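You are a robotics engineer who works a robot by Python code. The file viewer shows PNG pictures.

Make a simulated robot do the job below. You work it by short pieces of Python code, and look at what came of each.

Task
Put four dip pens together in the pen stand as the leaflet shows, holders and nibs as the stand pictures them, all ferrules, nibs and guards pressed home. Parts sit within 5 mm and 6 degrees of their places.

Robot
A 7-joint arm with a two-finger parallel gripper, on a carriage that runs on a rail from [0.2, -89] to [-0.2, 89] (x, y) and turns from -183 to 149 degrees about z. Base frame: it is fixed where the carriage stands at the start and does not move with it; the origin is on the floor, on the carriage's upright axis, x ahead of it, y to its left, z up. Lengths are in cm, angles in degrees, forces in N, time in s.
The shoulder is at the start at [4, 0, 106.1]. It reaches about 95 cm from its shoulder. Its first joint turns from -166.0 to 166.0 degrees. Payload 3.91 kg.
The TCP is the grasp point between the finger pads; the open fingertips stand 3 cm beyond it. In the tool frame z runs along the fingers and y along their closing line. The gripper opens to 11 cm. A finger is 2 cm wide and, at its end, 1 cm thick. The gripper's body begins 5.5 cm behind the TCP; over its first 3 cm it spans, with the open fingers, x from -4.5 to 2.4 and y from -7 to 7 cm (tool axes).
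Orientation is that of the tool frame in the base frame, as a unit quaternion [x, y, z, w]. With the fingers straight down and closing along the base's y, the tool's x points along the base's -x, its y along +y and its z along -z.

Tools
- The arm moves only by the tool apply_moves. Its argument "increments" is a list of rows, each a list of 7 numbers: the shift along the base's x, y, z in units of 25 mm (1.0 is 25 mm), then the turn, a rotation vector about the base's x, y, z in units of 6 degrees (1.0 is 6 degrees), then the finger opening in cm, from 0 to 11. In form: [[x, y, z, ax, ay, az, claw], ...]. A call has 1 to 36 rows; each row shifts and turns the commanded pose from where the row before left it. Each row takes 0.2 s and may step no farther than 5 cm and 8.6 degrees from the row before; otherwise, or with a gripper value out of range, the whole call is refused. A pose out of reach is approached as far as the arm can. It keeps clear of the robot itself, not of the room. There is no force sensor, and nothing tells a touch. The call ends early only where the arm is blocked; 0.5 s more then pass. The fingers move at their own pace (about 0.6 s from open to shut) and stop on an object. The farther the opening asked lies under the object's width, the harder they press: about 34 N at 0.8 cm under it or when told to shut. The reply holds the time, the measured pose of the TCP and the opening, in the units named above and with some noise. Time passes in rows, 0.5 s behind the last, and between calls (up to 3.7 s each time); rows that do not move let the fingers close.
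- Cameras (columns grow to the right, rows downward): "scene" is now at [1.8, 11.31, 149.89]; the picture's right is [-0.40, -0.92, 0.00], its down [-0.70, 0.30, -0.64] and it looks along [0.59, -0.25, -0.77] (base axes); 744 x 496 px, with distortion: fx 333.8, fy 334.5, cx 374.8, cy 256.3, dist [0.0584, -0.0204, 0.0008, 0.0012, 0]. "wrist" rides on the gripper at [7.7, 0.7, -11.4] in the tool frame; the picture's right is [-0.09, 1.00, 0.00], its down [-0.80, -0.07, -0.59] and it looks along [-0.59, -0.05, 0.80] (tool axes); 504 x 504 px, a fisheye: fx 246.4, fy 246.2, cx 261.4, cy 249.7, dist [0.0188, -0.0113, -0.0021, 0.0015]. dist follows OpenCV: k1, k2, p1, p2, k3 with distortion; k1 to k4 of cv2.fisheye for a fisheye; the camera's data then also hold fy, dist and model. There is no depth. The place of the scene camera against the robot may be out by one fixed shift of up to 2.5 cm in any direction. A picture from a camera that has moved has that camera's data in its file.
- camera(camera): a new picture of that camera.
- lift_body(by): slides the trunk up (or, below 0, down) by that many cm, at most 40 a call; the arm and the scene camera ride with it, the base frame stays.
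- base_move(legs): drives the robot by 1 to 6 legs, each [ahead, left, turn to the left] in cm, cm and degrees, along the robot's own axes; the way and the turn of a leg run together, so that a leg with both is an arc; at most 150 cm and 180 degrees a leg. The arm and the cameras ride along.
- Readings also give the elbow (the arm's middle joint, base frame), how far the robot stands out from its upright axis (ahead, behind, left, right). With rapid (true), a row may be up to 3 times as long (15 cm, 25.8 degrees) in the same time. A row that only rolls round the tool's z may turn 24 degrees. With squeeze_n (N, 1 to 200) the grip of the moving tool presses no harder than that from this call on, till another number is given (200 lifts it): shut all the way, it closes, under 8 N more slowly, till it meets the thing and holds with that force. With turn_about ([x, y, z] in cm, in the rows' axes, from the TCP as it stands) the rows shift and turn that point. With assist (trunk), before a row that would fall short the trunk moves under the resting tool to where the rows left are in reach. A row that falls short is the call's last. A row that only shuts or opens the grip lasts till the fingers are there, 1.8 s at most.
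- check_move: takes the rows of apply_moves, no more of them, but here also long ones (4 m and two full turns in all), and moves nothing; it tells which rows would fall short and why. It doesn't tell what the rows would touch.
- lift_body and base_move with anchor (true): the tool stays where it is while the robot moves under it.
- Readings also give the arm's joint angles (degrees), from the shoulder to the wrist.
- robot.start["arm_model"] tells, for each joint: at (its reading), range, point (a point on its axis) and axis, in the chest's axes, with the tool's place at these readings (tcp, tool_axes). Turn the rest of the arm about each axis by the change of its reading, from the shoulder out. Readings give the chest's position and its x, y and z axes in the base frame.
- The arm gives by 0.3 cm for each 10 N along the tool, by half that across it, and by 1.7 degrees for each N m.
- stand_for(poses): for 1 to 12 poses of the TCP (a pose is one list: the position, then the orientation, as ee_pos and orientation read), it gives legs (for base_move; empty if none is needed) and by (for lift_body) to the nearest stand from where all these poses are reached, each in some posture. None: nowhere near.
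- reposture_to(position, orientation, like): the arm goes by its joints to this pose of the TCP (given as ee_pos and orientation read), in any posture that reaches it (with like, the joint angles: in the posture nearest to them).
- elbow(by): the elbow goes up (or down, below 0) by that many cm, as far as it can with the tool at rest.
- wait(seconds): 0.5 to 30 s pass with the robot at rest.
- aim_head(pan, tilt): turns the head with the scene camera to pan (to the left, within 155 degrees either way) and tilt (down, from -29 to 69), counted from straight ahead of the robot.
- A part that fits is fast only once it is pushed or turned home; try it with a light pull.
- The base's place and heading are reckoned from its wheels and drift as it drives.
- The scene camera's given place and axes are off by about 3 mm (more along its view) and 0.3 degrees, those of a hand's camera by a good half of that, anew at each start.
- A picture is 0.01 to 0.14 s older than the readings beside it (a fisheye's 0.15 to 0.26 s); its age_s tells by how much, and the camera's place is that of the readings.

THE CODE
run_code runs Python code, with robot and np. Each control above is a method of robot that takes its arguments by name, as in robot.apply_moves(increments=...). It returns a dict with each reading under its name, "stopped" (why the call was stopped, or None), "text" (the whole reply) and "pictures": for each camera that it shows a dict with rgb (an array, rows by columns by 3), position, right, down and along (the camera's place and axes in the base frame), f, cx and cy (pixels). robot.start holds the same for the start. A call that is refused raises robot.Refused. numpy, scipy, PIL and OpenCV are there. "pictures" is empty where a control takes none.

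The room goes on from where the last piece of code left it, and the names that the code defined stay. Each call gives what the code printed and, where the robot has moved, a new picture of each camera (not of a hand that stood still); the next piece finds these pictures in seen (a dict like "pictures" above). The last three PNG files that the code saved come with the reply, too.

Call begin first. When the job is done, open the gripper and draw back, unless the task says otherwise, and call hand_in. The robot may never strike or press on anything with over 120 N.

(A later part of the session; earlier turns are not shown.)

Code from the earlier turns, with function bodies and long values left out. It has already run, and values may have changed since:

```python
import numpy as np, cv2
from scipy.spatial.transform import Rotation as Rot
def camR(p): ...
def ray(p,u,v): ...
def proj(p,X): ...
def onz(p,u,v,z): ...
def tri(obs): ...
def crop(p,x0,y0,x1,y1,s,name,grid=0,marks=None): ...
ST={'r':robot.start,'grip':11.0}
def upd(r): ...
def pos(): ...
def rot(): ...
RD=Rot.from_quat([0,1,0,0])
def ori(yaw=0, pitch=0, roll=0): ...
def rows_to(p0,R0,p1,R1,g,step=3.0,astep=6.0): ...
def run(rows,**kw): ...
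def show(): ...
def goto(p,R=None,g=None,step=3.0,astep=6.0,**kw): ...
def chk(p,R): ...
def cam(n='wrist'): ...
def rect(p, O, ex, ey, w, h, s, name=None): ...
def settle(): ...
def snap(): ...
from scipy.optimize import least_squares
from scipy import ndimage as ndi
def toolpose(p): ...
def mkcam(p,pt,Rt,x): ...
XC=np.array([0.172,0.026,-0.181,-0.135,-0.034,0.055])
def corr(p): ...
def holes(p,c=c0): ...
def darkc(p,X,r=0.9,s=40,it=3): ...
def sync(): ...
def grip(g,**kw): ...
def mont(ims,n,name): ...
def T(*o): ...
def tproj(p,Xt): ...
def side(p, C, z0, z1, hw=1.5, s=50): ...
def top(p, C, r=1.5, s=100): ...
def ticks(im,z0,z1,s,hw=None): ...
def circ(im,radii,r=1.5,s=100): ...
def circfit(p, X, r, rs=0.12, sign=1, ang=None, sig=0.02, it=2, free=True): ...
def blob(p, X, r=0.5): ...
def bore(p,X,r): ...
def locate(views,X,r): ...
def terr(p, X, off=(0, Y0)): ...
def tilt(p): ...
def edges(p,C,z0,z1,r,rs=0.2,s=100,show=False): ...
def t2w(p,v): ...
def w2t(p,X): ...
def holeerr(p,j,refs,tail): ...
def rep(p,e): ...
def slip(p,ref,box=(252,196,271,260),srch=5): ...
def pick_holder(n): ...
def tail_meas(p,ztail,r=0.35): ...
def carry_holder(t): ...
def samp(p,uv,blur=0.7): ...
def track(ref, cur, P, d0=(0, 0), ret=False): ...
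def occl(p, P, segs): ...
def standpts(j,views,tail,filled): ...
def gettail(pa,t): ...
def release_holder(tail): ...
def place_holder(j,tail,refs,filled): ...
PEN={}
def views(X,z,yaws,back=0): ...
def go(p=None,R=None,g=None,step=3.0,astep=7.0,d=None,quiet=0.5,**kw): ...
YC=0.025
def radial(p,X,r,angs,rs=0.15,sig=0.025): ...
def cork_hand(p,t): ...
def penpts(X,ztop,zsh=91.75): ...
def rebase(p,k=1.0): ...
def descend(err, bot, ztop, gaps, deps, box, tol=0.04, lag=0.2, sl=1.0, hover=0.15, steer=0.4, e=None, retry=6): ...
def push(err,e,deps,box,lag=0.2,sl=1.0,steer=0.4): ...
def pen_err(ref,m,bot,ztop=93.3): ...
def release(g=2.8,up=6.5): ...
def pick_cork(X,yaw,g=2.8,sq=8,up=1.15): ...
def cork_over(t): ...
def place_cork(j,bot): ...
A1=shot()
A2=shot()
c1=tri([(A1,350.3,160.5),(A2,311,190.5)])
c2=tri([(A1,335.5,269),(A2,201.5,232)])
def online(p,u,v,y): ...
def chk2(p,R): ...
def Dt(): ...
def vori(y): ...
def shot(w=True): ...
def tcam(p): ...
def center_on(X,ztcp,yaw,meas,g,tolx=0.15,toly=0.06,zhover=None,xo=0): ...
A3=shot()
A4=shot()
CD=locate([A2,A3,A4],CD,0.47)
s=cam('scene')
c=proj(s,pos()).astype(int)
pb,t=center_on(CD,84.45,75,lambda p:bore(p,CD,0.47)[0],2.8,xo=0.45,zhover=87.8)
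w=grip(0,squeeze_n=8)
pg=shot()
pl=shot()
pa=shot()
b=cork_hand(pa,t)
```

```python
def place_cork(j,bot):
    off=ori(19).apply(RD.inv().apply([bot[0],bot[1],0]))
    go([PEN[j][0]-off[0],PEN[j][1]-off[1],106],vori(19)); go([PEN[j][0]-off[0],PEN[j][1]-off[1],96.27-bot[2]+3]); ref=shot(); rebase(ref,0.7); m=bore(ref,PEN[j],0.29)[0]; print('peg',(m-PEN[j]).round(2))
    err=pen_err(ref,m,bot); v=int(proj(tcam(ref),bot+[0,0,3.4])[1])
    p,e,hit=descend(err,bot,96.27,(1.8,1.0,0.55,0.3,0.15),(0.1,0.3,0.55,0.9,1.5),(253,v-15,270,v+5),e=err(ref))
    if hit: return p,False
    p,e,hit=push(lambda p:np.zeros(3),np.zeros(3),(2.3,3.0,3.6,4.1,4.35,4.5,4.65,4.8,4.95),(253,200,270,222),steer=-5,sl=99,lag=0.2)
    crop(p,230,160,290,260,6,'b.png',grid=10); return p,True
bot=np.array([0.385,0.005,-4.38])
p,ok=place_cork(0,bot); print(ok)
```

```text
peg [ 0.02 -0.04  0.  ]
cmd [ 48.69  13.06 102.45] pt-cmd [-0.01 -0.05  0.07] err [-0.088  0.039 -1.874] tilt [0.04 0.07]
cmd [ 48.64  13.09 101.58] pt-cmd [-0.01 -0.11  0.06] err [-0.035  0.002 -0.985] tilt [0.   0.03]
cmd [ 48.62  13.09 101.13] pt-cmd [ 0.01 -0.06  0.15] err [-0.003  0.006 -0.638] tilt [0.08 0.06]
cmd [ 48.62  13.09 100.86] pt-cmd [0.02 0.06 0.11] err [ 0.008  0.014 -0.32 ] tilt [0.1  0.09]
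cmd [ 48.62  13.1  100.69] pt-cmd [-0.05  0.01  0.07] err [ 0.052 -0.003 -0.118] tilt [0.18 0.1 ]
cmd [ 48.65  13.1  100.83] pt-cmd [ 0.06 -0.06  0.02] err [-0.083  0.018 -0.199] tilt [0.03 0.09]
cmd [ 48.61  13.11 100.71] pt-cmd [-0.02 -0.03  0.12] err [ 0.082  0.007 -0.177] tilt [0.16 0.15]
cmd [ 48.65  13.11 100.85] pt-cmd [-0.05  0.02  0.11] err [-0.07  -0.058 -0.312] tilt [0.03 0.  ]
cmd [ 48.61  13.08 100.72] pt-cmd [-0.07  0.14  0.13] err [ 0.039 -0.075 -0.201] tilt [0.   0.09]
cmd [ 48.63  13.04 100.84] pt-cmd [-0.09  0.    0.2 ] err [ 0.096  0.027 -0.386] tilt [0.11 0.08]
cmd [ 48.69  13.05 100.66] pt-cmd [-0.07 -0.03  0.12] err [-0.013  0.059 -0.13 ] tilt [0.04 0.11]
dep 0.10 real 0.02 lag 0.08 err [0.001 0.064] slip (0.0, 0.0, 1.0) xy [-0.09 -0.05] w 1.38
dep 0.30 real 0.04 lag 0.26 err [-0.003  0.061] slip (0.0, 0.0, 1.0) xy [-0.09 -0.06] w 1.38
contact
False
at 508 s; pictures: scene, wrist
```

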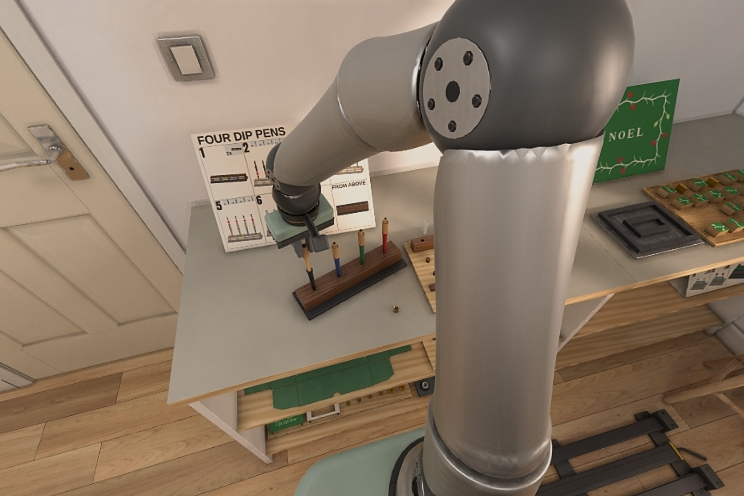

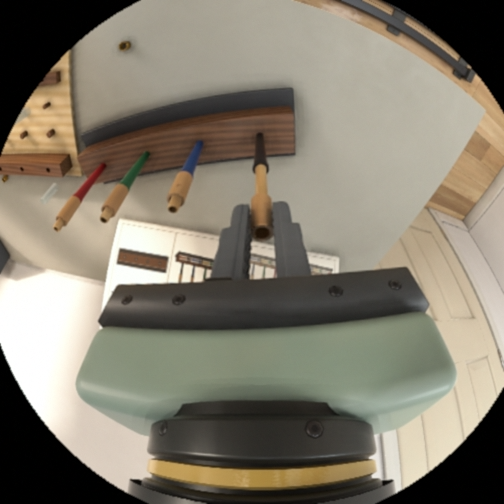

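```python
def enter(err,bot,ztop,box,deps=(0.08,0.25,0.45,0.8),tol=0.04,tries=5,lag=0.17,sl=1.0,bias=(0,0),gaps=(1.8,1.0,0.55,0.3),e=None):
    z0=ztop-bot[2]; offs=[0.]; bias=np.array([bias[0],bias[1],0.]); aims=[]
    def step(gap,k):
        nonlocal e
        c=ST['cp'][:2]
        if aims: c=c+k*(np.mean(aims[-4:],axis=0)-c)
        go([c[0],c[1],z0+gap-np.mean(offs[-4:])],step=1); p=shot(); e=err(p)+bias; offs.append(p['pt'][2]-ST['cp'][2]); aims.append(ST['cp'][:2]+e[:2])
        print('gap %.2f'%(p['pt'][2]-z0),'cmd',ST['cp'][:2].round(2),'err',e[:2].round(3)); return p
    if e is not None: aims.append(ST['cp'][:2]+e[:2])
    for gap in gaps: p=step(gap,1)
    for tr in range(tries):
        for k in range(10):
            p=step(0.14+0.14*(k%2),1)
            if np.hypot(e[0],e[1])<tol+0.003*k: break
        o=np.mean(offs[-5:]); ST['o']=o; ST['z0']=z0; ST['pref']=p
        p,e2,hit=push(lambda q:err(q)+bias,e*0,deps,box,lag,sl,steer=0)
        if not hit: return p,True
        if abs(slip(p,ST['pref'],box,srch=12)[1])>sl: return p,False
    return p,False
go(d=[0,0,3.3],step=1); ref=shot(); rebase(ref,0.5); m=bore(ref,PEN[0],0.29)[0]; print('peg',(m-PEN[0]).round(2),cork_hand(ref,t))
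err=pen_err(ref,m,bot); v=int(proj(tcam(ref),bot+[0,0,3.4])[1])
p,ok=enter(err,bot,96.27,(253,v-15,270,v+5),tries=2,e=err(ref)); print(ok)
crop(p,230,150,290,250,9,'b.png',grid=10);
```

```text
far -0.06 near -0.125 yl -0.113 yr -0.085
peg [-0.06  0.05  0.  ] [ 4.07238687e-01  3.17874348e-03 -4.38139230e+00]
gap 1.84 cmd [48.69 13.14] err [ 0.02  -0.077]
gap 0.96 cmd [48.7 13.1] err [-0.039 -0.032]
gap 0.67 cmd [48.69 13.09] err [ 0.03  -0.019]
gap 0.36 cmd [48.7  13.09] err [ 0.034 -0.009]
gap 0.20 cmd [48.71 13.07] err [ 0.026 -0.006]
dep 0.08 real -0.02 lag 0.10 err [ 0.006 -0.005] slip (0.0, 0.0, 1.0) xy [-0.09  0.1 ] w 1.38
dep 0.25 real 0.04 lag 0.21 err [-0.031  0.007] slip (0.0, 0.0, 1.0) xy [0.11 0.02] w 1.38
contact
gap 0.05 cmd [48.71 13.07] err [-0.01  -0.012]
dep 0.08 real 0.02 lag 0.06 err [-0.096  0.013] slip (0.0, 0.0, 1.0) xy [ 0.05 -0.03] w 1.38
dep 0.25 real 0.03 lag 0.22 err [-0.1    0.011] slip (0.0, 0.0, 1.0) xy [ 0.06 -0.02] w 1.38
contact
False
at 520 s; pictures: scene, wrist, b.png
```

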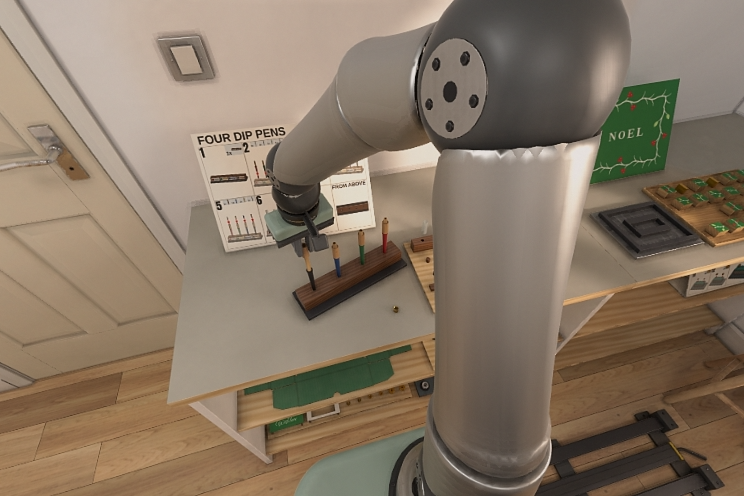

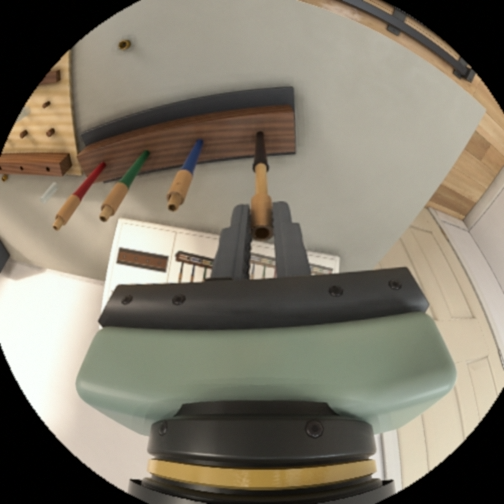

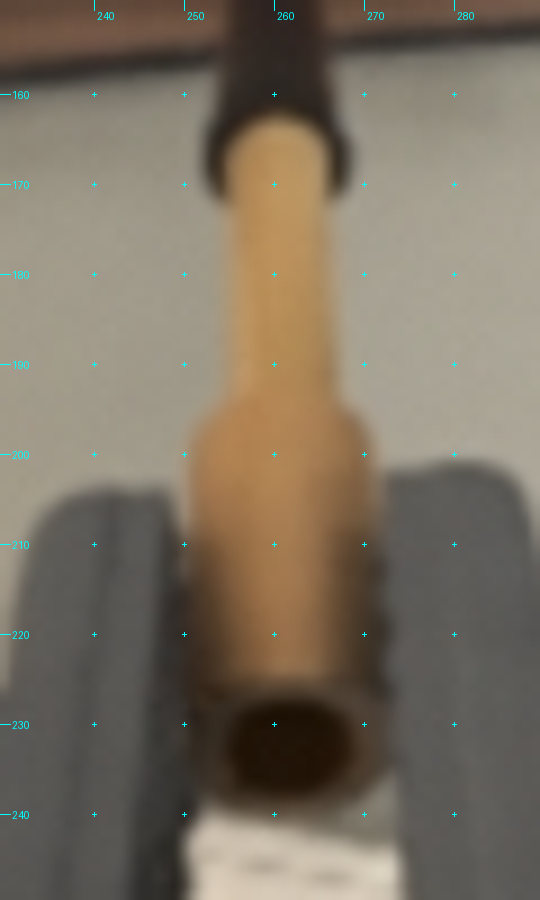

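```python
u19=np.array([np.cos(np.radians(19)),np.sin(np.radians(19))])
p,ok=enter(err,bot,96.27,(253,v-15,270,v+5),tries=1,gaps=(0.5,0.3),bias=-0.06*u19,e=np.r_[-0.06*u19,0]); print(ok)
```

```text
gap 0.57 cmd [48.66 13.05] err [-0.092 -0.034]
gap 0.27 cmd [48.61 13.03] err [-0.063 -0.019]
gap 0.18 cmd [48.59 13.03] err [ 0.029 -0.012]
dep 0.08 real 0.07 lag 0.01 err [0.048 0.091] slip (0.0, 0.0, 1.0) xy [-0.03 -0.05] w 1.38
dep 0.25 real 0.14 lag 0.11 err [0.102 0.092] slip (0.0, 0.0, 1.0) xy [ 0.01 -0.01] w 1.38
dep 0.45 real 0.40 lag 0.05 err [0.067 0.077] slip (0.0, 0.0, 1.0) xy [-0.02  0.01] w 1.38
dep 0.80 real 0.84 lag -0.04 err [0.082 0.036] slip (0.0, 0.0, 1.0) xy [-0.09  0.05] w 1.38
True
at 527 s; pictures: scene, wrist
```

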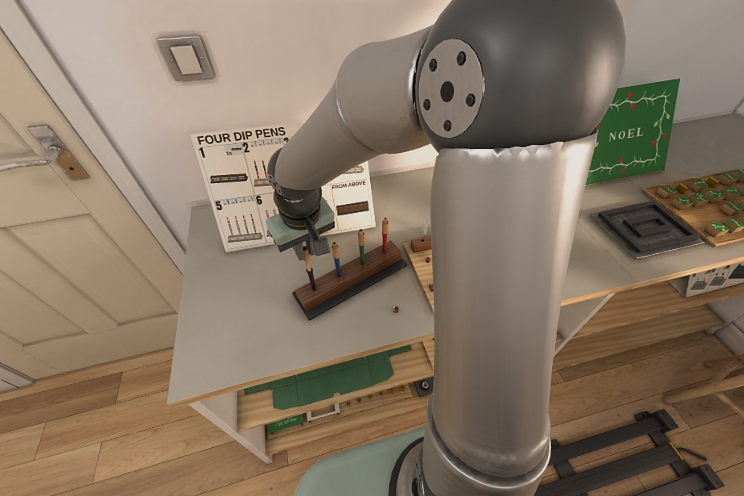

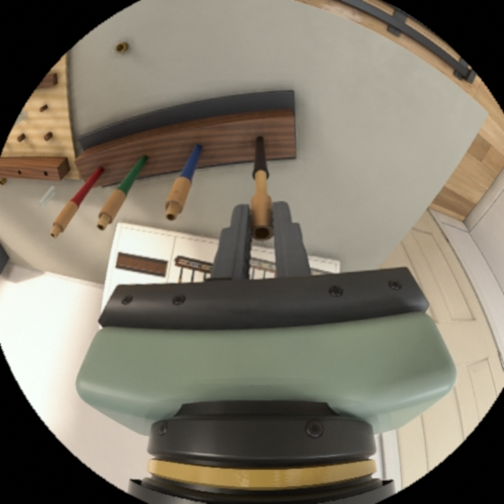

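```python
p,e,hit=push(lambda p:np.zeros(3),np.zeros(3),(1.5,2.3,3.0,3.6,4.1,4.35,4.5,4.65,4.8,4.95),(253,200,270,222),steer=-5,sl=99,lag=0.2)
crop(p,230,160,290,260,6,'b.png',grid=10)
if hit and ST['z0']-p['pt'][2]>4.3:
    p=release(); ST['pitch']=0
```

```text
dep 1.50 real 1.47 lag 0.03 err [0. 0.] slip (0.0, -0.2, 1.0) xy [-0.06  0.03] w 1.38
dep 2.30 real 2.33 lag -0.03 err [0. 0.] slip (0.0, 0.0, 1.0) xy [-0.06  0.14] w 1.38
dep 3.00 real 3.04 lag -0.04 err [0. 0.] slip (0.2, -0.2, 1.0) xy [-0.09  0.14] w 1.38
dep 3.60 real 3.58 lag 0.02 err [0. 0.] slip (0.2, 0.0, 1.0) xy [-0.01  0.02] w 1.38
dep 4.10 real 4.08 lag 0.02 err [0. 0.] slip (-0.2, 0.0, 1.0) xy [-0.01 -0.02] w 1.38
dep 4.35 real 4.30 lag 0.05 err [0. 0.] slip (0.0, 0.2, 1.0) xy [0.02 0.04] w 1.38
dep 4.50 real 4.49 lag 0.01 err [0. 0.] slip (-0.2, 0.0, 1.0) xy [-0.    0.04] w 1.38
dep 4.65 real 4.50 lag 0.15 err [0. 0.] slip (-0.2, 0.0, 1.0) xy [0.   0.04] w 1.38
dep 4.80 real 4.47 lag 0.33 err [0. 0.] slip (0.0, 0.0, 1.0) xy [0.02 0.05] w 1.4
contact
at 540 s; pictures: scene, wrist, b.png
```

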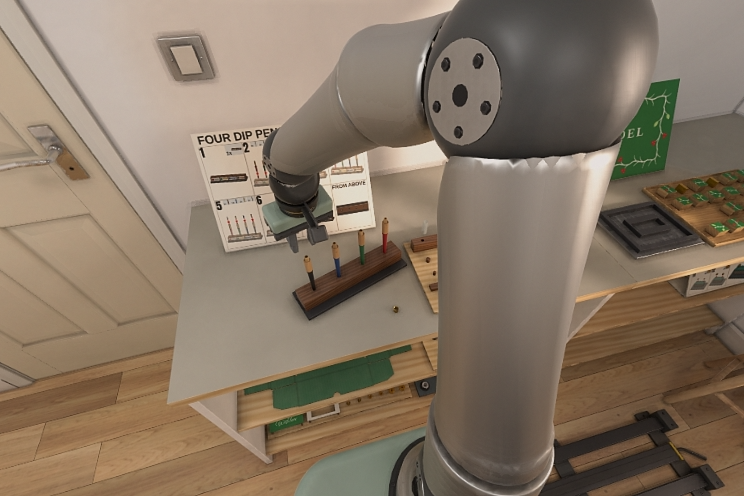

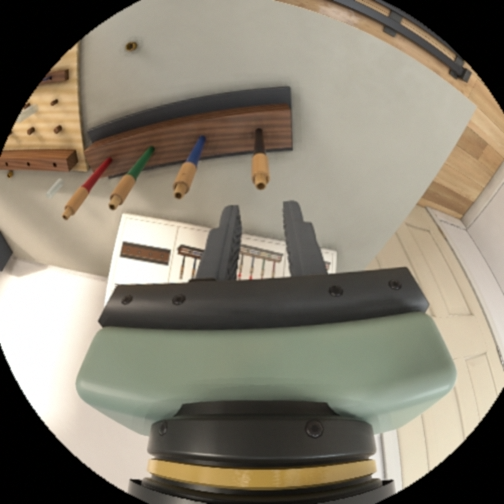

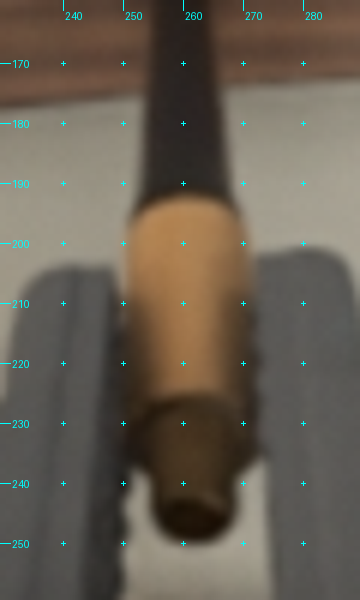

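```python
go([44,8,103],ori(10)); go([41,-4.5,100],ori(0),g=4)
F1=np.array([40.93,-4.53,81.1])
V=views(F1,85.5,[0,70])+views(F1,85,[0],back=4)
go([F1[0]+3,F1[1],85.5],ori(0)); V.append(shot())
go([F1[0]-3,F1[1],83.6],ori(0,25)); V.append(shot())
mont([ticks(side(p,F1,78,83.5,s=90)[0],78,83.5,90) for p in V],5,'a.png')
mont([circ(top(p,F1,1.4),[0.47,0.65],1.4) for p in V],5,'b.png')
mont([crop(p,*(proj(p,F1-[0,0,.5]).astype(int)-20),*(proj(p,F1-[0,0,.5]).astype(int)+20),7,None) for p in V],5,'c.png')
```

```text
DEV [ 1.14 -0.02  0.28] 4.38 None
clock: 552.8
ee_pos: [39.07, -4.55, 83.88]
orientation: [0.0, 0.984, -0.001, 0.179]
gripper_width: 3.95
joint angles: [2.8, 26.8, -6.7, 146.9, -22.8, -15.2, 14.9]
elbow: [24.42, -1.13, 138.18]
out of reach, approached as far as the arm can: row 4 (row 4: joint 4 at its end (1 is at the shoulder); short by 1.2 cm and 4.0 degrees)
joints allow a turn about the tool's z of: [290.0, -270.0]
trunk travel left (down, up): [-50.6, 8.4]
robot x, y, heading: [-0.07, -0.17, -0.0]
stands out: [41.2, 20.9, 110.0, 110.0]
chest position: [0.06, 0.07, 106.05]
chest axes: [[1.0, 0.0, -0.0001], [0.0, 1.0, -0.0002], [0.0001, 0.0002, 1.0]]
head pan, tilt: [-15.0, 50.0]
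Traceback (most recent call last):
  File "code58", line 6, in <module>
    go([F1[0]-3,F1[1],83.6],ori(0,25)); V.append(shot())
    ~~^^^^^^^^^^^^^^^^^^^^^^^^^^^^^^^^
  File "code40", line 19, in go
    if r.get('stopped') or np.linalg.norm(e)>quiet+0.5 or ea>3: print(r['text']); raise RuntimeError('off course')
                                                                                  ^^^^^^^^^^^^^^^^^^^^^^^^^^^^^^^^
RuntimeError: off course
at 553 s; pictures: scene, wrist
```

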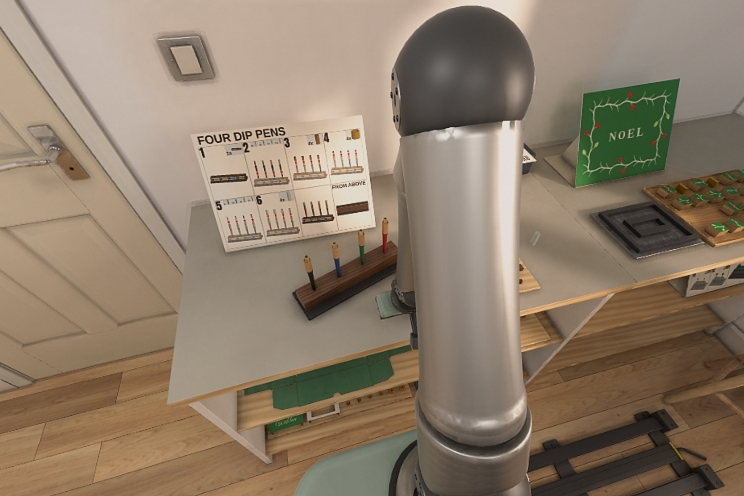

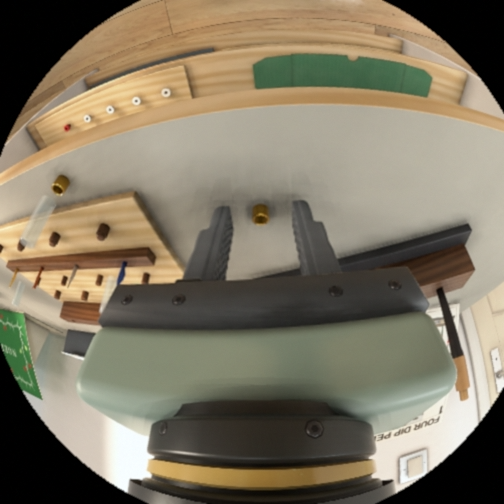

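```python
def resync():
    p=shot(); ST['cp']=p['pt'].copy(); ST['cR']=p['Rt']*p['D']; return p
V.append(resync())
go(d=[1,0,3]); go([F1[0],F1[1],87],ori(0)); p=shot(); print(p['pt']-ST['cp'],tilt(p),(p['Rt']*ori(0).inv()).as_rotvec(degrees=True))
mont([ticks(side(p,F1,78,83.5,s=90)[0],78,83.5,90) for p in V],5,'a.png')
mont([circ(top(p,F1,1.4),[0.47,0.65],1.4) for p in V],5,'b.png')
mont([crop(p,*(proj(p,F1-[0,0,.5]).astype(int)-20),*(proj(p,F1-[0,0,.5]).astype(int)+20),7,None) for p in V],5,'c.png')
```

```text
[0.00368557 0.0453774  0.16689505] [-0.06  0.12] [ 0.12309845  0.05800545 -0.02779037]
at 556 s; pictures: scene, wrist, a.png, b.png, c.png
```

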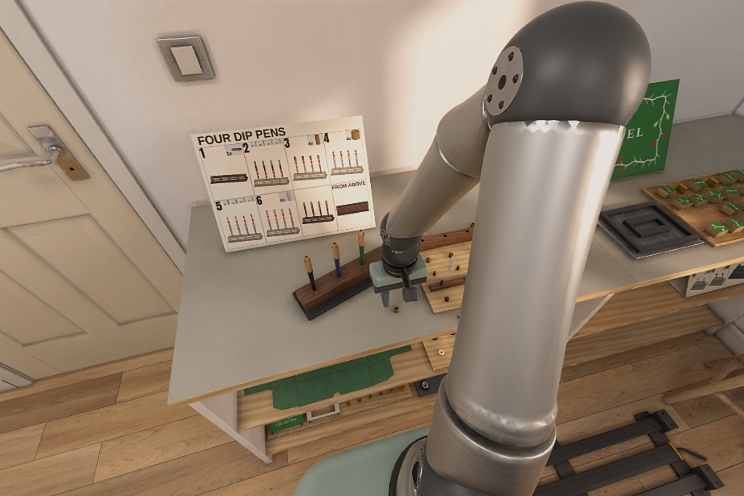

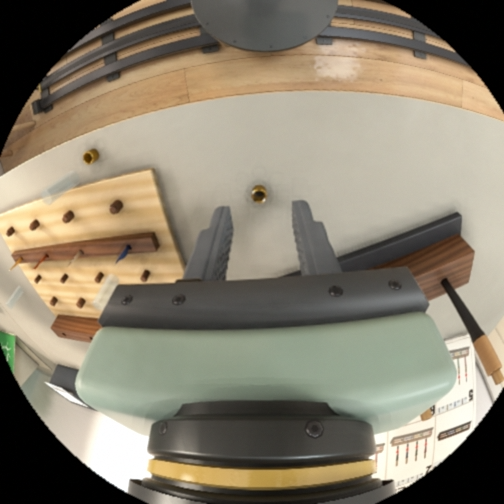

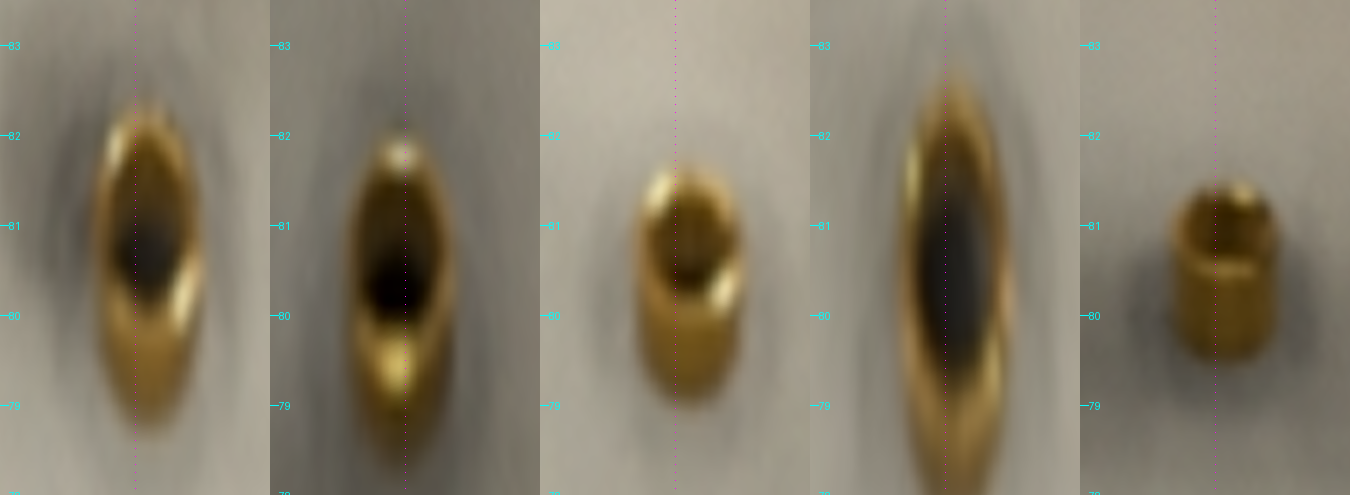

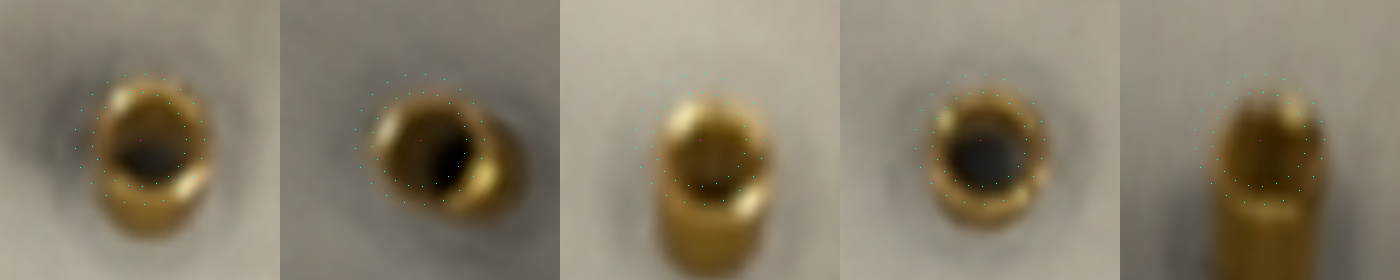

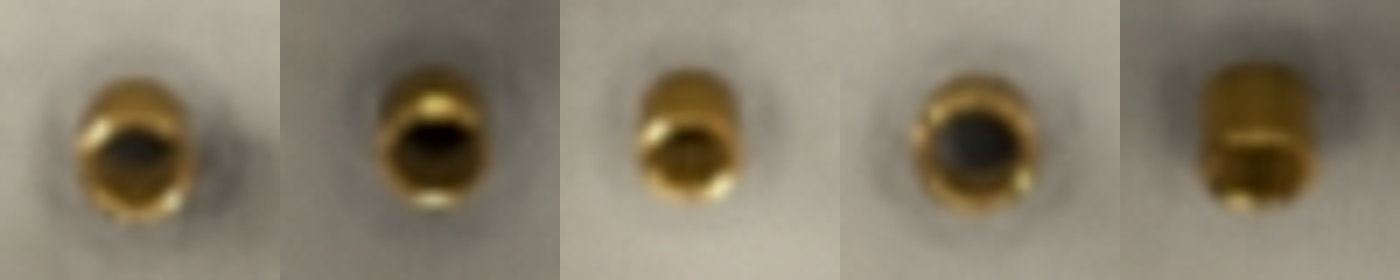

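```python
def outline(p,X,z0,z1,r,parts='fsn',lim=90):
    v=np.array([X[0],X[1]])-p['position'][:2]; a0=np.arctan2(v[1],v[0]); P=[];N=[];K=[]
    for a in np.radians(np.arange(-84,85,8)):
        if abs(a)>np.radians(lim): continue
        if 'f' in parts: u=np.array([np.cos(a0+a),np.sin(a0+a),0]); P.append([X[0],X[1],z1]+r*u); N.append(np.cross([0,0,1],u)); K.append((u,1))
        if 'n' in parts: u=-np.array([np.cos(a0+a),np.sin(a0+a),0]); P.append([X[0],X[1],z0]+r*u); N.append(np.cross([0,0,1],u)); K.append((u,0))
    if 's' in parts:
        for s in (-1,1):
            u=s*np.array([-np.sin(a0),np.cos(a0),0])
            for f in np.linspace(0,1,max(4,int((z1-z0)*5))): P.append([X[0],X[1],z0+f*(z1-z0)]+r*u); N.append([0,0,1]); K.append((u,f))
    P=np.array(P);N=np.array(N,float); U=np.array([k[0] for k in K]); F=np.array([k[1] for k in K],float)
    uv=proj(p,P); T=proj(p,P+N*0.01)-uv; n=np.stack([T[:,1],-T[:,0]],1); n/=np.linalg.norm(n,axis=1)[:,None]
    n*=np.sign(((proj(p,P+U*0.01)-uv)*n).sum(1))[:,None]
    return uv,n,U,F
def chroma(p):
    if 'chr' not in p:
        f=p['rgb'].astype(float); p['chr']=((f[...,0]-f[...,2])/(f[...,0]+f[...,2]+20))[...,None]
    return p['chr']
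def bluech(p): return p['rgb'][...,2:3].astype(float)
def rgbch(p): return p['rgb'].astype(float)
def edge_at(F,uv,n,rs,sign=0):
    t=np.arange(-rs-1.5,rs+1.51,0.1); q=uv[:,None,:]+n[:,None,:]*t[None,:,None]
    v=np.stack([ndi.map_coordinates(F[...,c],[q[...,1],q[...,0]],order=3) for c in range(F.shape[2])],-1)
    g=ndi.gaussian_filter1d(v,3,axis=1,order=1); g=np.linalg.norm(g,axis=2) if sign==0 else np.clip(sign*g[...,0],0,None)
    g[:,np.abs(t)>rs]=0; m=g.max(1); w=np.clip(g-0.7*m[:,None],0,None)*(np.abs(t[None,:]-t[g.argmax(1)][:,None])<1.2)
    return (w*t).sum(1)/(w.sum(1)+1e-12),m
def silfit(views,X,z0,z1,r,free='xy',feat=bluech,sign=1,parts='fsn',lim=90,rss=(4,2.5,1.5),draw=None):
    x=np.array([X[0],X[1],z0,z1,r],float); idx=[ 'xybtr'.index(c) for c in free]
    for rs in rss:
        D=[]
        for p in views:
            uv,n,U,F=outline(p,x,x[2],x[3],x[4],parts,lim); t,m=edge_at(feat(p),uv,n,rs,sign)
            D.append((p,uv+n*t[:,None],n,U,F,np.clip(m/np.percentile(m,60),0,1)))
        def res(y):
            z=x.copy(); z[idx]=y; o=[]
            for p,e,n,U,F,w in D:
                P=np.c_[np.full(len(F),z[0]),np.full(len(F),z[1]),z[2]+F*(z[3]-z[2])]+U*z[4]
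                o.append(((proj(p,P)-e)*n).sum(1)*w)
            return np.concatenate(o)
        s=least_squares(res,x[idx],loss='soft_l1',f_scale=0.3); x[idx]=s.x
    if draw:
        ims=[]
        for p,e,n,U,F,w in D:
            c=e.mean(0).astype(int); h=int(np.abs(e-c).max())+8; ims.append(np.array(crop(p,c[0]-h,c[1]-h,c[0]+h,c[1]+h,8,None,marks=outline(p,x,x[2],x[3],x[4],parts,lim)[0]).resize((330,330))))
        mont(ims,min(4,len(ims)),draw)
    return x,float(np.sqrt(np.mean(s.fun**2)))
for ft,sg in ((bluech,1),(chroma,-1)):
    print(silfit(V,[40.9,-4.63],80,81.05,0.58,'xybtr',ft,sg,draw='a.png'))
    for p in V: print(silfit([p],[40.9,-4.63],80,81.05,0.58,'xyr',ft,sg))
```

```text
(array([40.81563379, -4.66682136, 80.05173071, 80.97517645,  0.542203  ]), 0.5551581885534018)
(array([40.88333737, -4.68197425, 80.        , 81.05      ,  0.5071526 ]), 0.42028463974392316)
(array([40.78498608, -4.67863837, 80.        , 81.05      ,  0.52242791]), 0.4107757921873462)
(array([40.71543035, -4.67144012, 80.        , 81.05      ,  0.4874754 ]), 0.44599164001389424)
(array([40.8268506 , -4.66569065, 80.        , 81.05      ,  0.53561387]), 0.5786559117099354)
(array([40.83412527, -4.65482158, 80.        , 81.05      ,  0.52396654]), 0.41381342282331623)
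(array([40.83183811, -4.65927732, 80.1025433 , 80.92206974,  0.52337121]), 0.5921875790696526)
(array([40.90670392, -4.675346  , 80.        , 81.05      ,  0.47639795]), 0.4624510157567078)
(array([40.80593194, -4.65046581, 80.        , 81.05      ,  0.46137605]), 0.5285595035198848)
(array([40.7251552 , -4.66547345, 80.        , 81.05      ,  0.42580701]), 0.4572322316715754)
(array([40.86810202, -4.64413196, 80.        , 81.05      ,  0.54541461]), 0.5345461110301661)
(array([40.81866872, -4.65242019, 80.        , 81.05      ,  0.46308915]), 0.47705062037188106)
at 556 s; pictures: a.png
```

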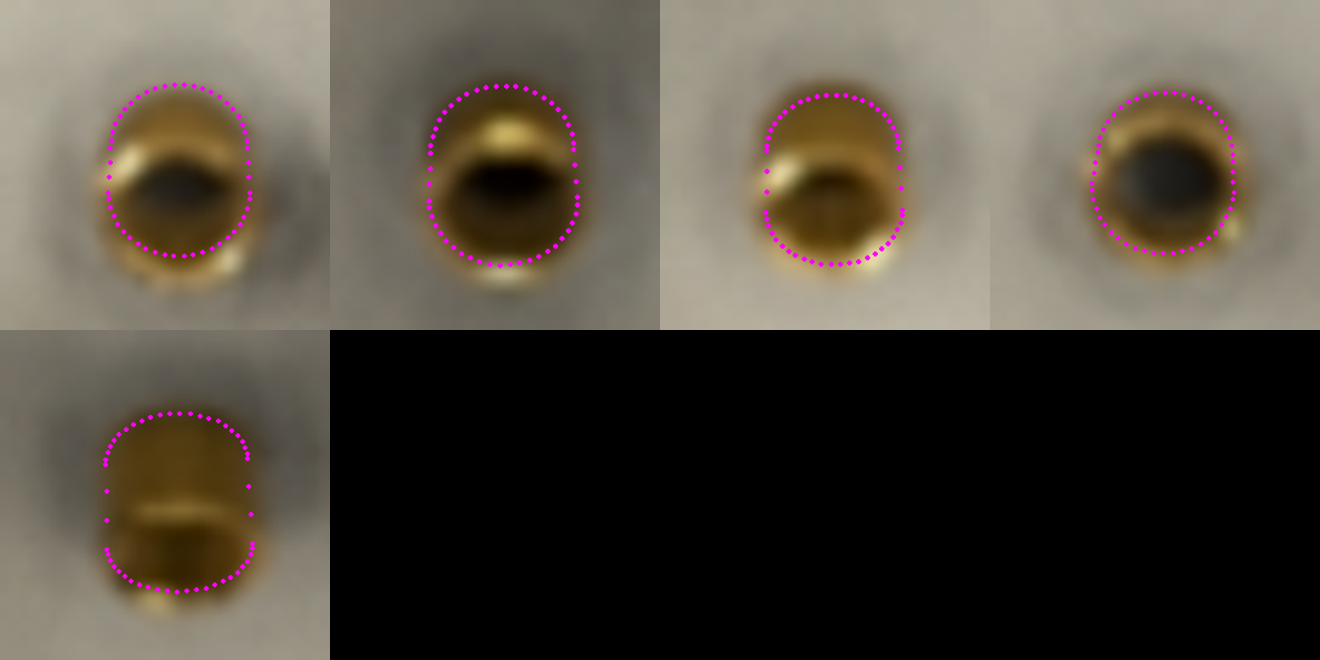

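```python
def yel(p):
    f=p['rgb'].astype(float); return ((f[...,0]+f[...,1])/2-1.12*f[...,2])[...,None]
print(silfit(V,[40.85,-4.66],80,81.05,0.6,'xybtr',yel,-1,draw='a.png'))
for p in V: print(silfit([p],[40.85,-4.66],80,81.05,0.6,'xyr',yel,-1), bore(p,[40.85,-4.66,81.05],0.44)[:2])
```

```text
(array([40.87273268, -4.63853941, 80.10273849, 81.03963793,  0.57268037]), 0.5513125154884897)
(array([40.99651661, -4.67385443, 80.        , 81.05      ,  0.56931698]), 0.3634553983977941) (array([40.9293852 , -4.67730923, 81.05      ]), np.float64(0.4423816417420905))
(array([40.88436483, -4.51379514, 80.        , 81.05      ,  0.52524594]), 0.5575444595539347) (array([40.79997465, -4.61830479, 81.05      ]), np.float64(0.4474199868470102))
(array([40.84306167, -4.6744881 , 80.        , 81.05      ,  0.54697286]), 0.2791088899011083) (array([40.74812023, -4.67666861, 81.05      ]), np.float64(0.42470337933930646))
(array([40.8946627 , -4.62609622, 80.        , 81.05      ,  0.57443243]), 0.3310233729862388) (array([40.82835923, -4.62417372, 81.05      ]), np.float64(0.45661373239343794))
(array([40.89526283, -4.64410573, 80.        , 81.05      ,  0.54275454]), 0.26947986965978893) (array([40.84782491, -4.62326232, 81.05      ]), np.float64(0.4503623503832643))
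at 556 s; pictures: a.png
```

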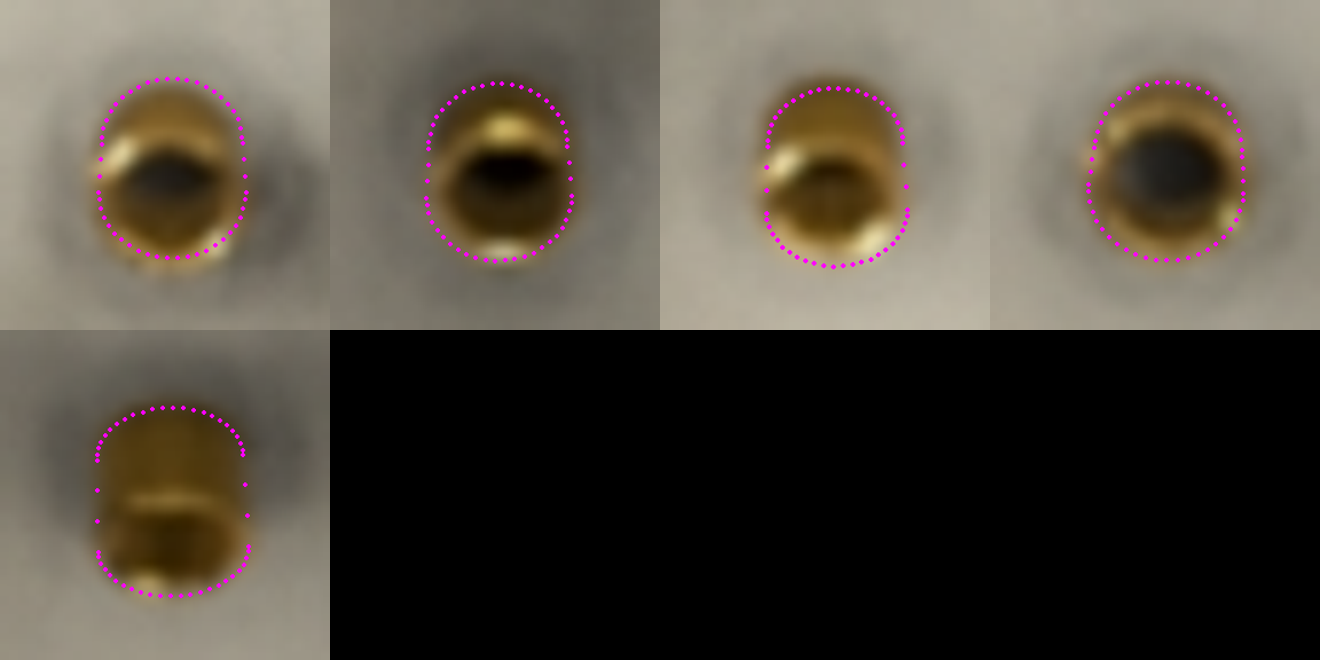

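```python
def fer_meas(p,X,zb,parts='fsn',lim=90):
    a=silfit([p],X,zb+0.08,zb+1.03,0.565,'xy',yel,-1,parts,lim)[0]; b=bore(p,[a[0],a[1],zb+0.97],0.44)[0]
    return np.array([a[0],a[1],zb]),np.array([b[0],b[1],zb])
def fer_c(X,zb):
    def f(p):
        b=blob(p,[X[0],X[1],zb+0.97],0.44); a,b=fer_meas(p,b,zb); return (a+b)/2
    return f
def pick_fer(X,zb,yaw,g=2.4,sq=25,clear=0.27):
    pb,t=center_on([X[0],X[1],zb],zb+3.04+clear,yaw,fer_c(X,zb),g,zhover=zb+6)
    w=grip(0,squeeze_n=sq); pg=shot()
    go(d=[0,0,0.8],step=0.4); go(d=[0,0,4.5],step=1.5); pl=shot()
    print('w',w,ST['r']['gripper_width'],'open',t.round(3),'z',pb['pt'][2].round(2),pg['pt'][2].round(2))
    for q in (pb,pg,pl): print(np.round(fer_meas(tcam(q),t,t[2],'fn',45),3).tolist())
    mont([crop(q,240,190,284,235,9,None,grid=10,marks=outline(tcam(q),t,t[2]+.08,t[2]+1.03,0.565)[0]) for q in (pb,pg,pl)],3,'a.png')
    return t,pb,pg,pl
F1=np.array([40.85,-4.65,80.0])
t,pb,pg,pl=pick_fer(F1,80.0,0)
```

```text
feature in tool [ 0.053  0.136 -3.71 ] z 83.71 [-0.31  0.15]
feature in tool [ 0.006  0.033 -3.369] z 83.37 [-0.31  0.23]
w 1.08 1.08 open [ 0.006  0.033 -3.369] z 83.37 83.37
[[-0.003, 0.035, -3.369], [-0.002, 0.035, -3.369]]
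[[0.002, 0.013, -3.369], [0.043, 0.08, -3.369]]
[[-0.017, 0.007, -3.369], [0.275, -0.021, -3.369]]
at 564 s; pictures: scene, wrist, a.png
```

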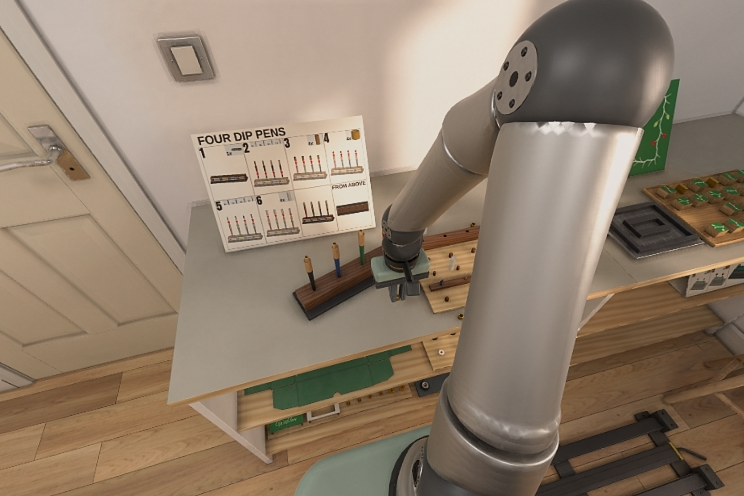

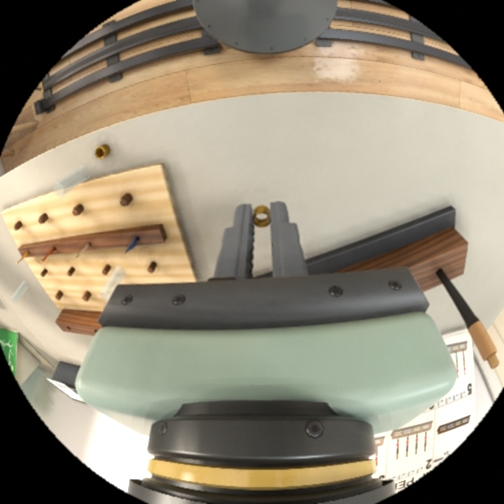

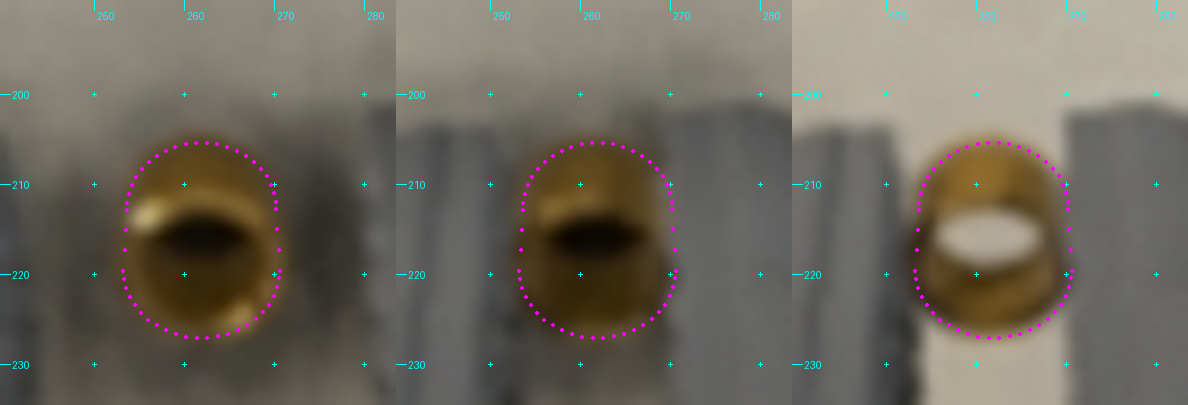

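```python
def lens(p,t,h=1.06):
    q=tcam(p); c=proj(q,[t[0],0.015,t[2]+h/2]); s=8
    x0,y0=int(c[0])-9,int(c[1])-6; im=cv2.resize(p['rgb'][y0:y0+13,x0:x0+19,2].astype(np.float32),None,fx=s,fy=s,interpolation=cv2.INTER_CUBIC)
    ci=(int((c[1]-y0+.5)*s),int((c[0]-x0+.5)*s)); hi=im[ci[0]-8:ci[0]+8,ci[1]-8:ci[1]+8].max(); lo=np.percentile(im,20)
    lab,_=ndi.label(im>lo+0.5*(hi-lo)); m=lab==lab[ci]; yy,xx=np.nonzero(m)
    u,v=x0+(xx.mean()+.5)/s-.5,y0+(yy.mean()+.5)/s-.5
    X=onz(q,u,v,t[2]+h/2); print('lens',round(u,2),round(v,2),'size',np.ptp(xx)/s,np.ptp(yy)/s,X.round(3)); return np.array([X[0],X[1],t[2]])
def corkpts(X,zt=93.2):
    P=[]; zsh=91.8
    for a in np.radians(np.arange(19+180-80,19+180+81,8)):
        u=np.array([np.cos(a),np.sin(a),0])
        for z in np.arange(zsh,zt,0.12): P.append([X[0],X[1],z]+u*0.72)
        for z in np.arange(zsh-2.8,zsh,0.15): P.append([X[0],X[1],z]+u*(0.67-(zsh-z)*0.04))
    u=np.array([-np.sin(np.radians(19)),np.cos(np.radians(19)),0])
    for s in (-1,1):
        for z in np.arange(zsh-2.5,zt,0.15):
            r0=0.72 if z>zsh else 0.67-(zsh-z)*0.04
            for r in (r0-0.02,r0+0.04,r0+0.1): P.append([X[0],X[1],z]+u*s*r)
    return np.array(P)
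def hover_pen(j,bot,gap=3.0,ztop=96.27):
    off=ori(19).apply(RD.inv().apply([bot[0],bot[1],0])); xy=PEN[j][:2]-off[:2]
    go([xy[0],xy[1],ST['cp'][2]],vori(19)); go([xy[0],xy[1],ztop-bot[2]+gap]); ref=shot(); rebase(ref,0.7); return ref
def cork_err(ref,m,bot):
    P=corkpts(m)
    def err(p): return m+track(ref,p,P)-t2w(p,bot)
    return err
bot=lens(pl,t)
go([ST['cp'][0],ST['cp'][1],106]); 
ref=hover_pen(3,bot); m=bore(ref,PEN[3],0.29)[0]; print('peg',(m-PEN[3]).round(2)); lens(ref,t)
crop(ref,235,150,285,235,10,'a.png',grid=10,marks=proj(ref,np.r_[[m],corkpts(m)[::9]]));
```

```text
lens 261.3 215.8 size 10.875 5.625 [-0.008 -0.006 -2.839]
peg [-0.04 -0.01  0.  ]
lens 260.95 215.56 size 11.0 6.875 [-0.028 -0.028 -2.839]
at 568 s; pictures: scene, wrist, a.png
```

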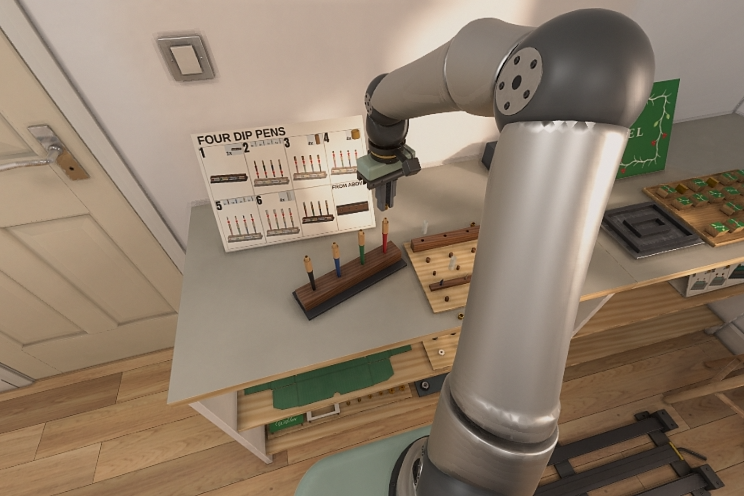

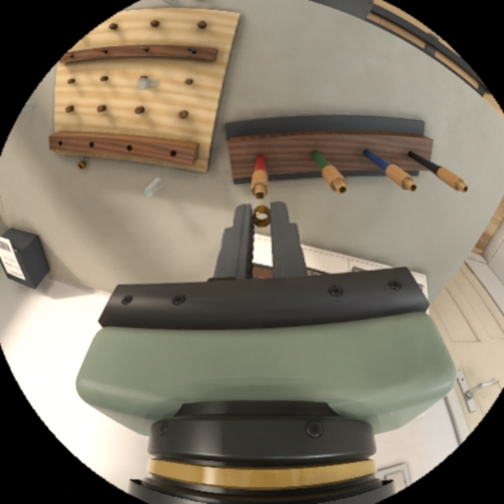

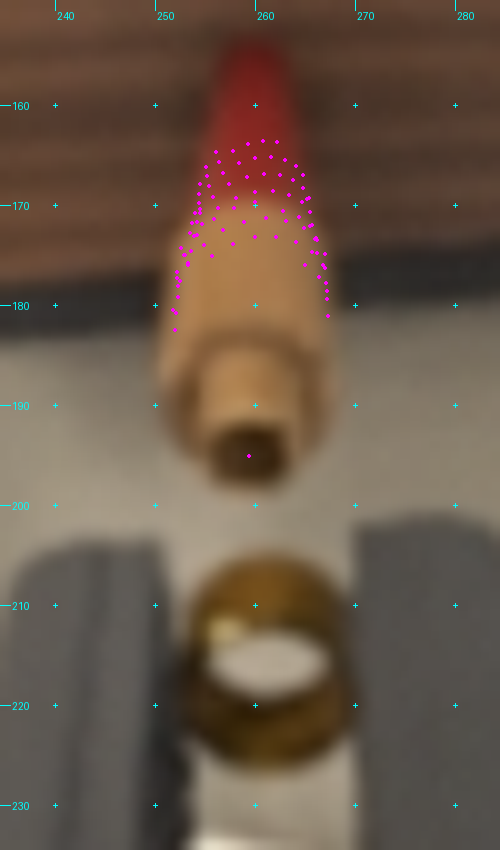

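```python
bot=np.array([-0.008,0.0,-3.37]); err=cork_err(ref,m,bot)
FB=(253,204,270,228)
p,ok=enter(err,bot,96.27,FB,deps=(0.08,0.22,0.38,0.55),tries=1,sl=99,e=err(ref)); print(ok)
crop(p,235,160,285,235,10,'a.png',grid=10);
```

```text
gap 1.75 cmd [55.79 -5.95] err [-0.073  0.008]
gap 0.98 cmd [55.75 -5.94] err [-0.075 -0.02 ]
gap 0.58 cmd [55.73 -5.95] err [-0.046  0.027]
gap 0.26 cmd [55.71 -5.94] err [-0.039  0.022]
gap 0.15 cmd [55.69 -5.94] err [0.049 0.002]
gap 0.22 cmd [55.69 -5.94] err [0.061 0.011]
gap 0.17 cmd [55.71 -5.93] err [0.063 0.006]
gap 0.25 cmd [55.74 -5.92] err [ 0.05  -0.003]
gap 0.10 cmd [55.76 -5.93] err [ 0.034 -0.008]
dep 0.08 real -0.03 lag 0.11 err [ 0.065 -0.007] slip (0.0, 0.2, 0.95) xy [ 0.06 -0.01] w 1.08
dep 0.22 real 0.09 lag 0.13 err [0.096 0.004] slip (0.0, 0.2, 0.69) xy [0.06 0.02] w 1.08
dep 0.38 real 0.29 lag 0.09 err [ 0.101 -0.002] slip (0.0, 0.0, 0.5) xy [ 0.05 -0.05] w 1.08
dep 0.55 real 0.49 lag 0.06 err [ 0.101 -0.003] slip (-0.2, 0.0, 0.49) xy [ 0.04 -0.  ] w 1.08
True
at 581 s; pictures: scene, wrist, a.png
```

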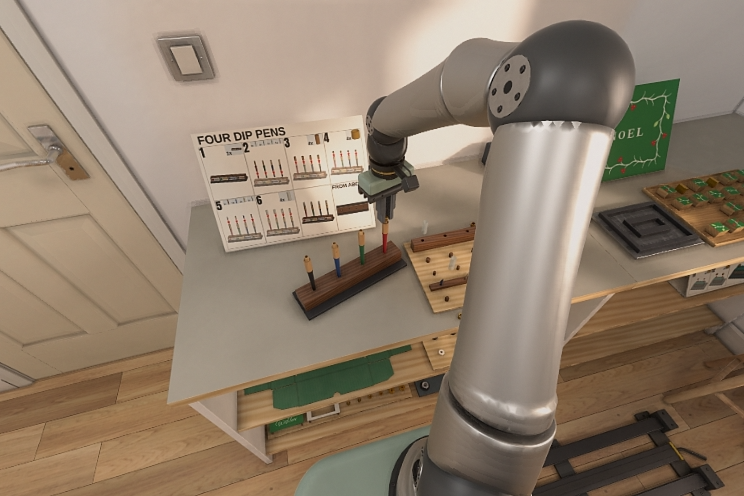

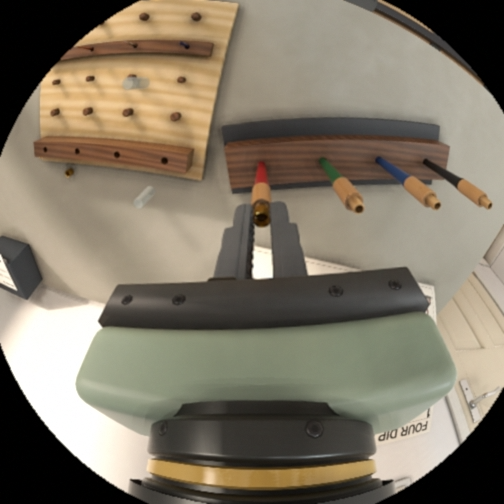

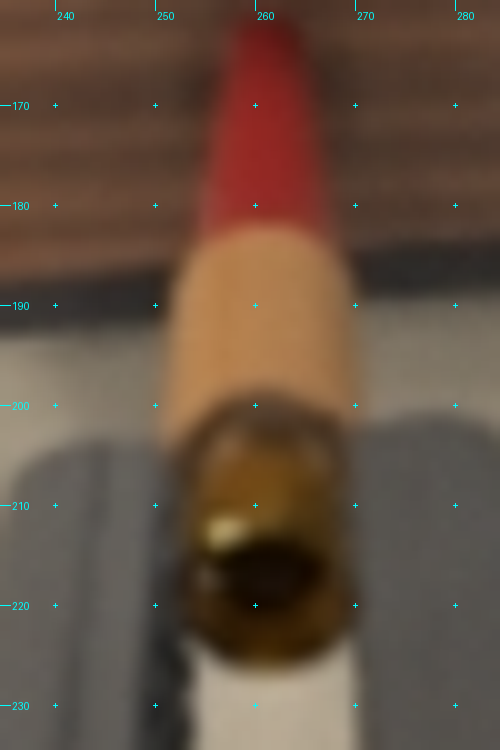

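```python
def press(deps,maxlag,box=None):
    z0,o=ST['z0'],ST['o']; P=[]
    for dep in deps:
        go([ST['cp'][0],ST['cp'][1],z0-dep-o],step=0.4,quiet=2.5); p=shot(); l=p['pt'][2]-ST['cp'][2]-o; P.append(p)
        print('dep %.2f real %.2f lag %.2f'%(dep,z0-p['pt'][2],l),'xy',(p['pt']-ST['cp'])[:2].round(2),tilt(p),'w',ST['r']['gripper_width'])
        if l>maxlag: break
    return P
P=press(np.arange(0.7,2.0,0.13),0.5)
mont([crop(q,245,170,277,235,7,None,grid=10) for q in P],6,'a.png')
```

```text
dep 0.70 real 0.75 lag -0.05 xy [-0.02  0.05] [-0.37  0.09] w 1.08
dep 0.83 real 0.81 lag 0.02 xy [0.03 0.01] [-0.36  0.04] w 1.08
dep 0.96 real 0.95 lag 0.01 xy [0.12 0.03] [-0.38  0.13] w 1.08
dep 1.09 real 1.01 lag 0.08 xy [0.14 0.05] [-0.36  0.11] w 1.08
dep 1.22 real 1.17 lag 0.05 xy [0.07 0.01] [-0.34  0.07] w 1.08
dep 1.35 real 1.13 lag 0.22 xy [0.07 0.  ] [-0.32 -0.  ] w 1.08
dep 1.48 real 1.15 lag 0.33 xy [ 0.09 -0.01] [-0.26  0.01] w 1.08
dep 1.61 real 1.14 lag 0.47 xy [0.07 0.03] [-0.23  0.  ] w 1.06
dep 1.74 real 1.22 lag 0.52 xy [0.16 0.07] [-0.22 -0.05] w 1.05
at 590 s; pictures: scene, wrist, a.png
```

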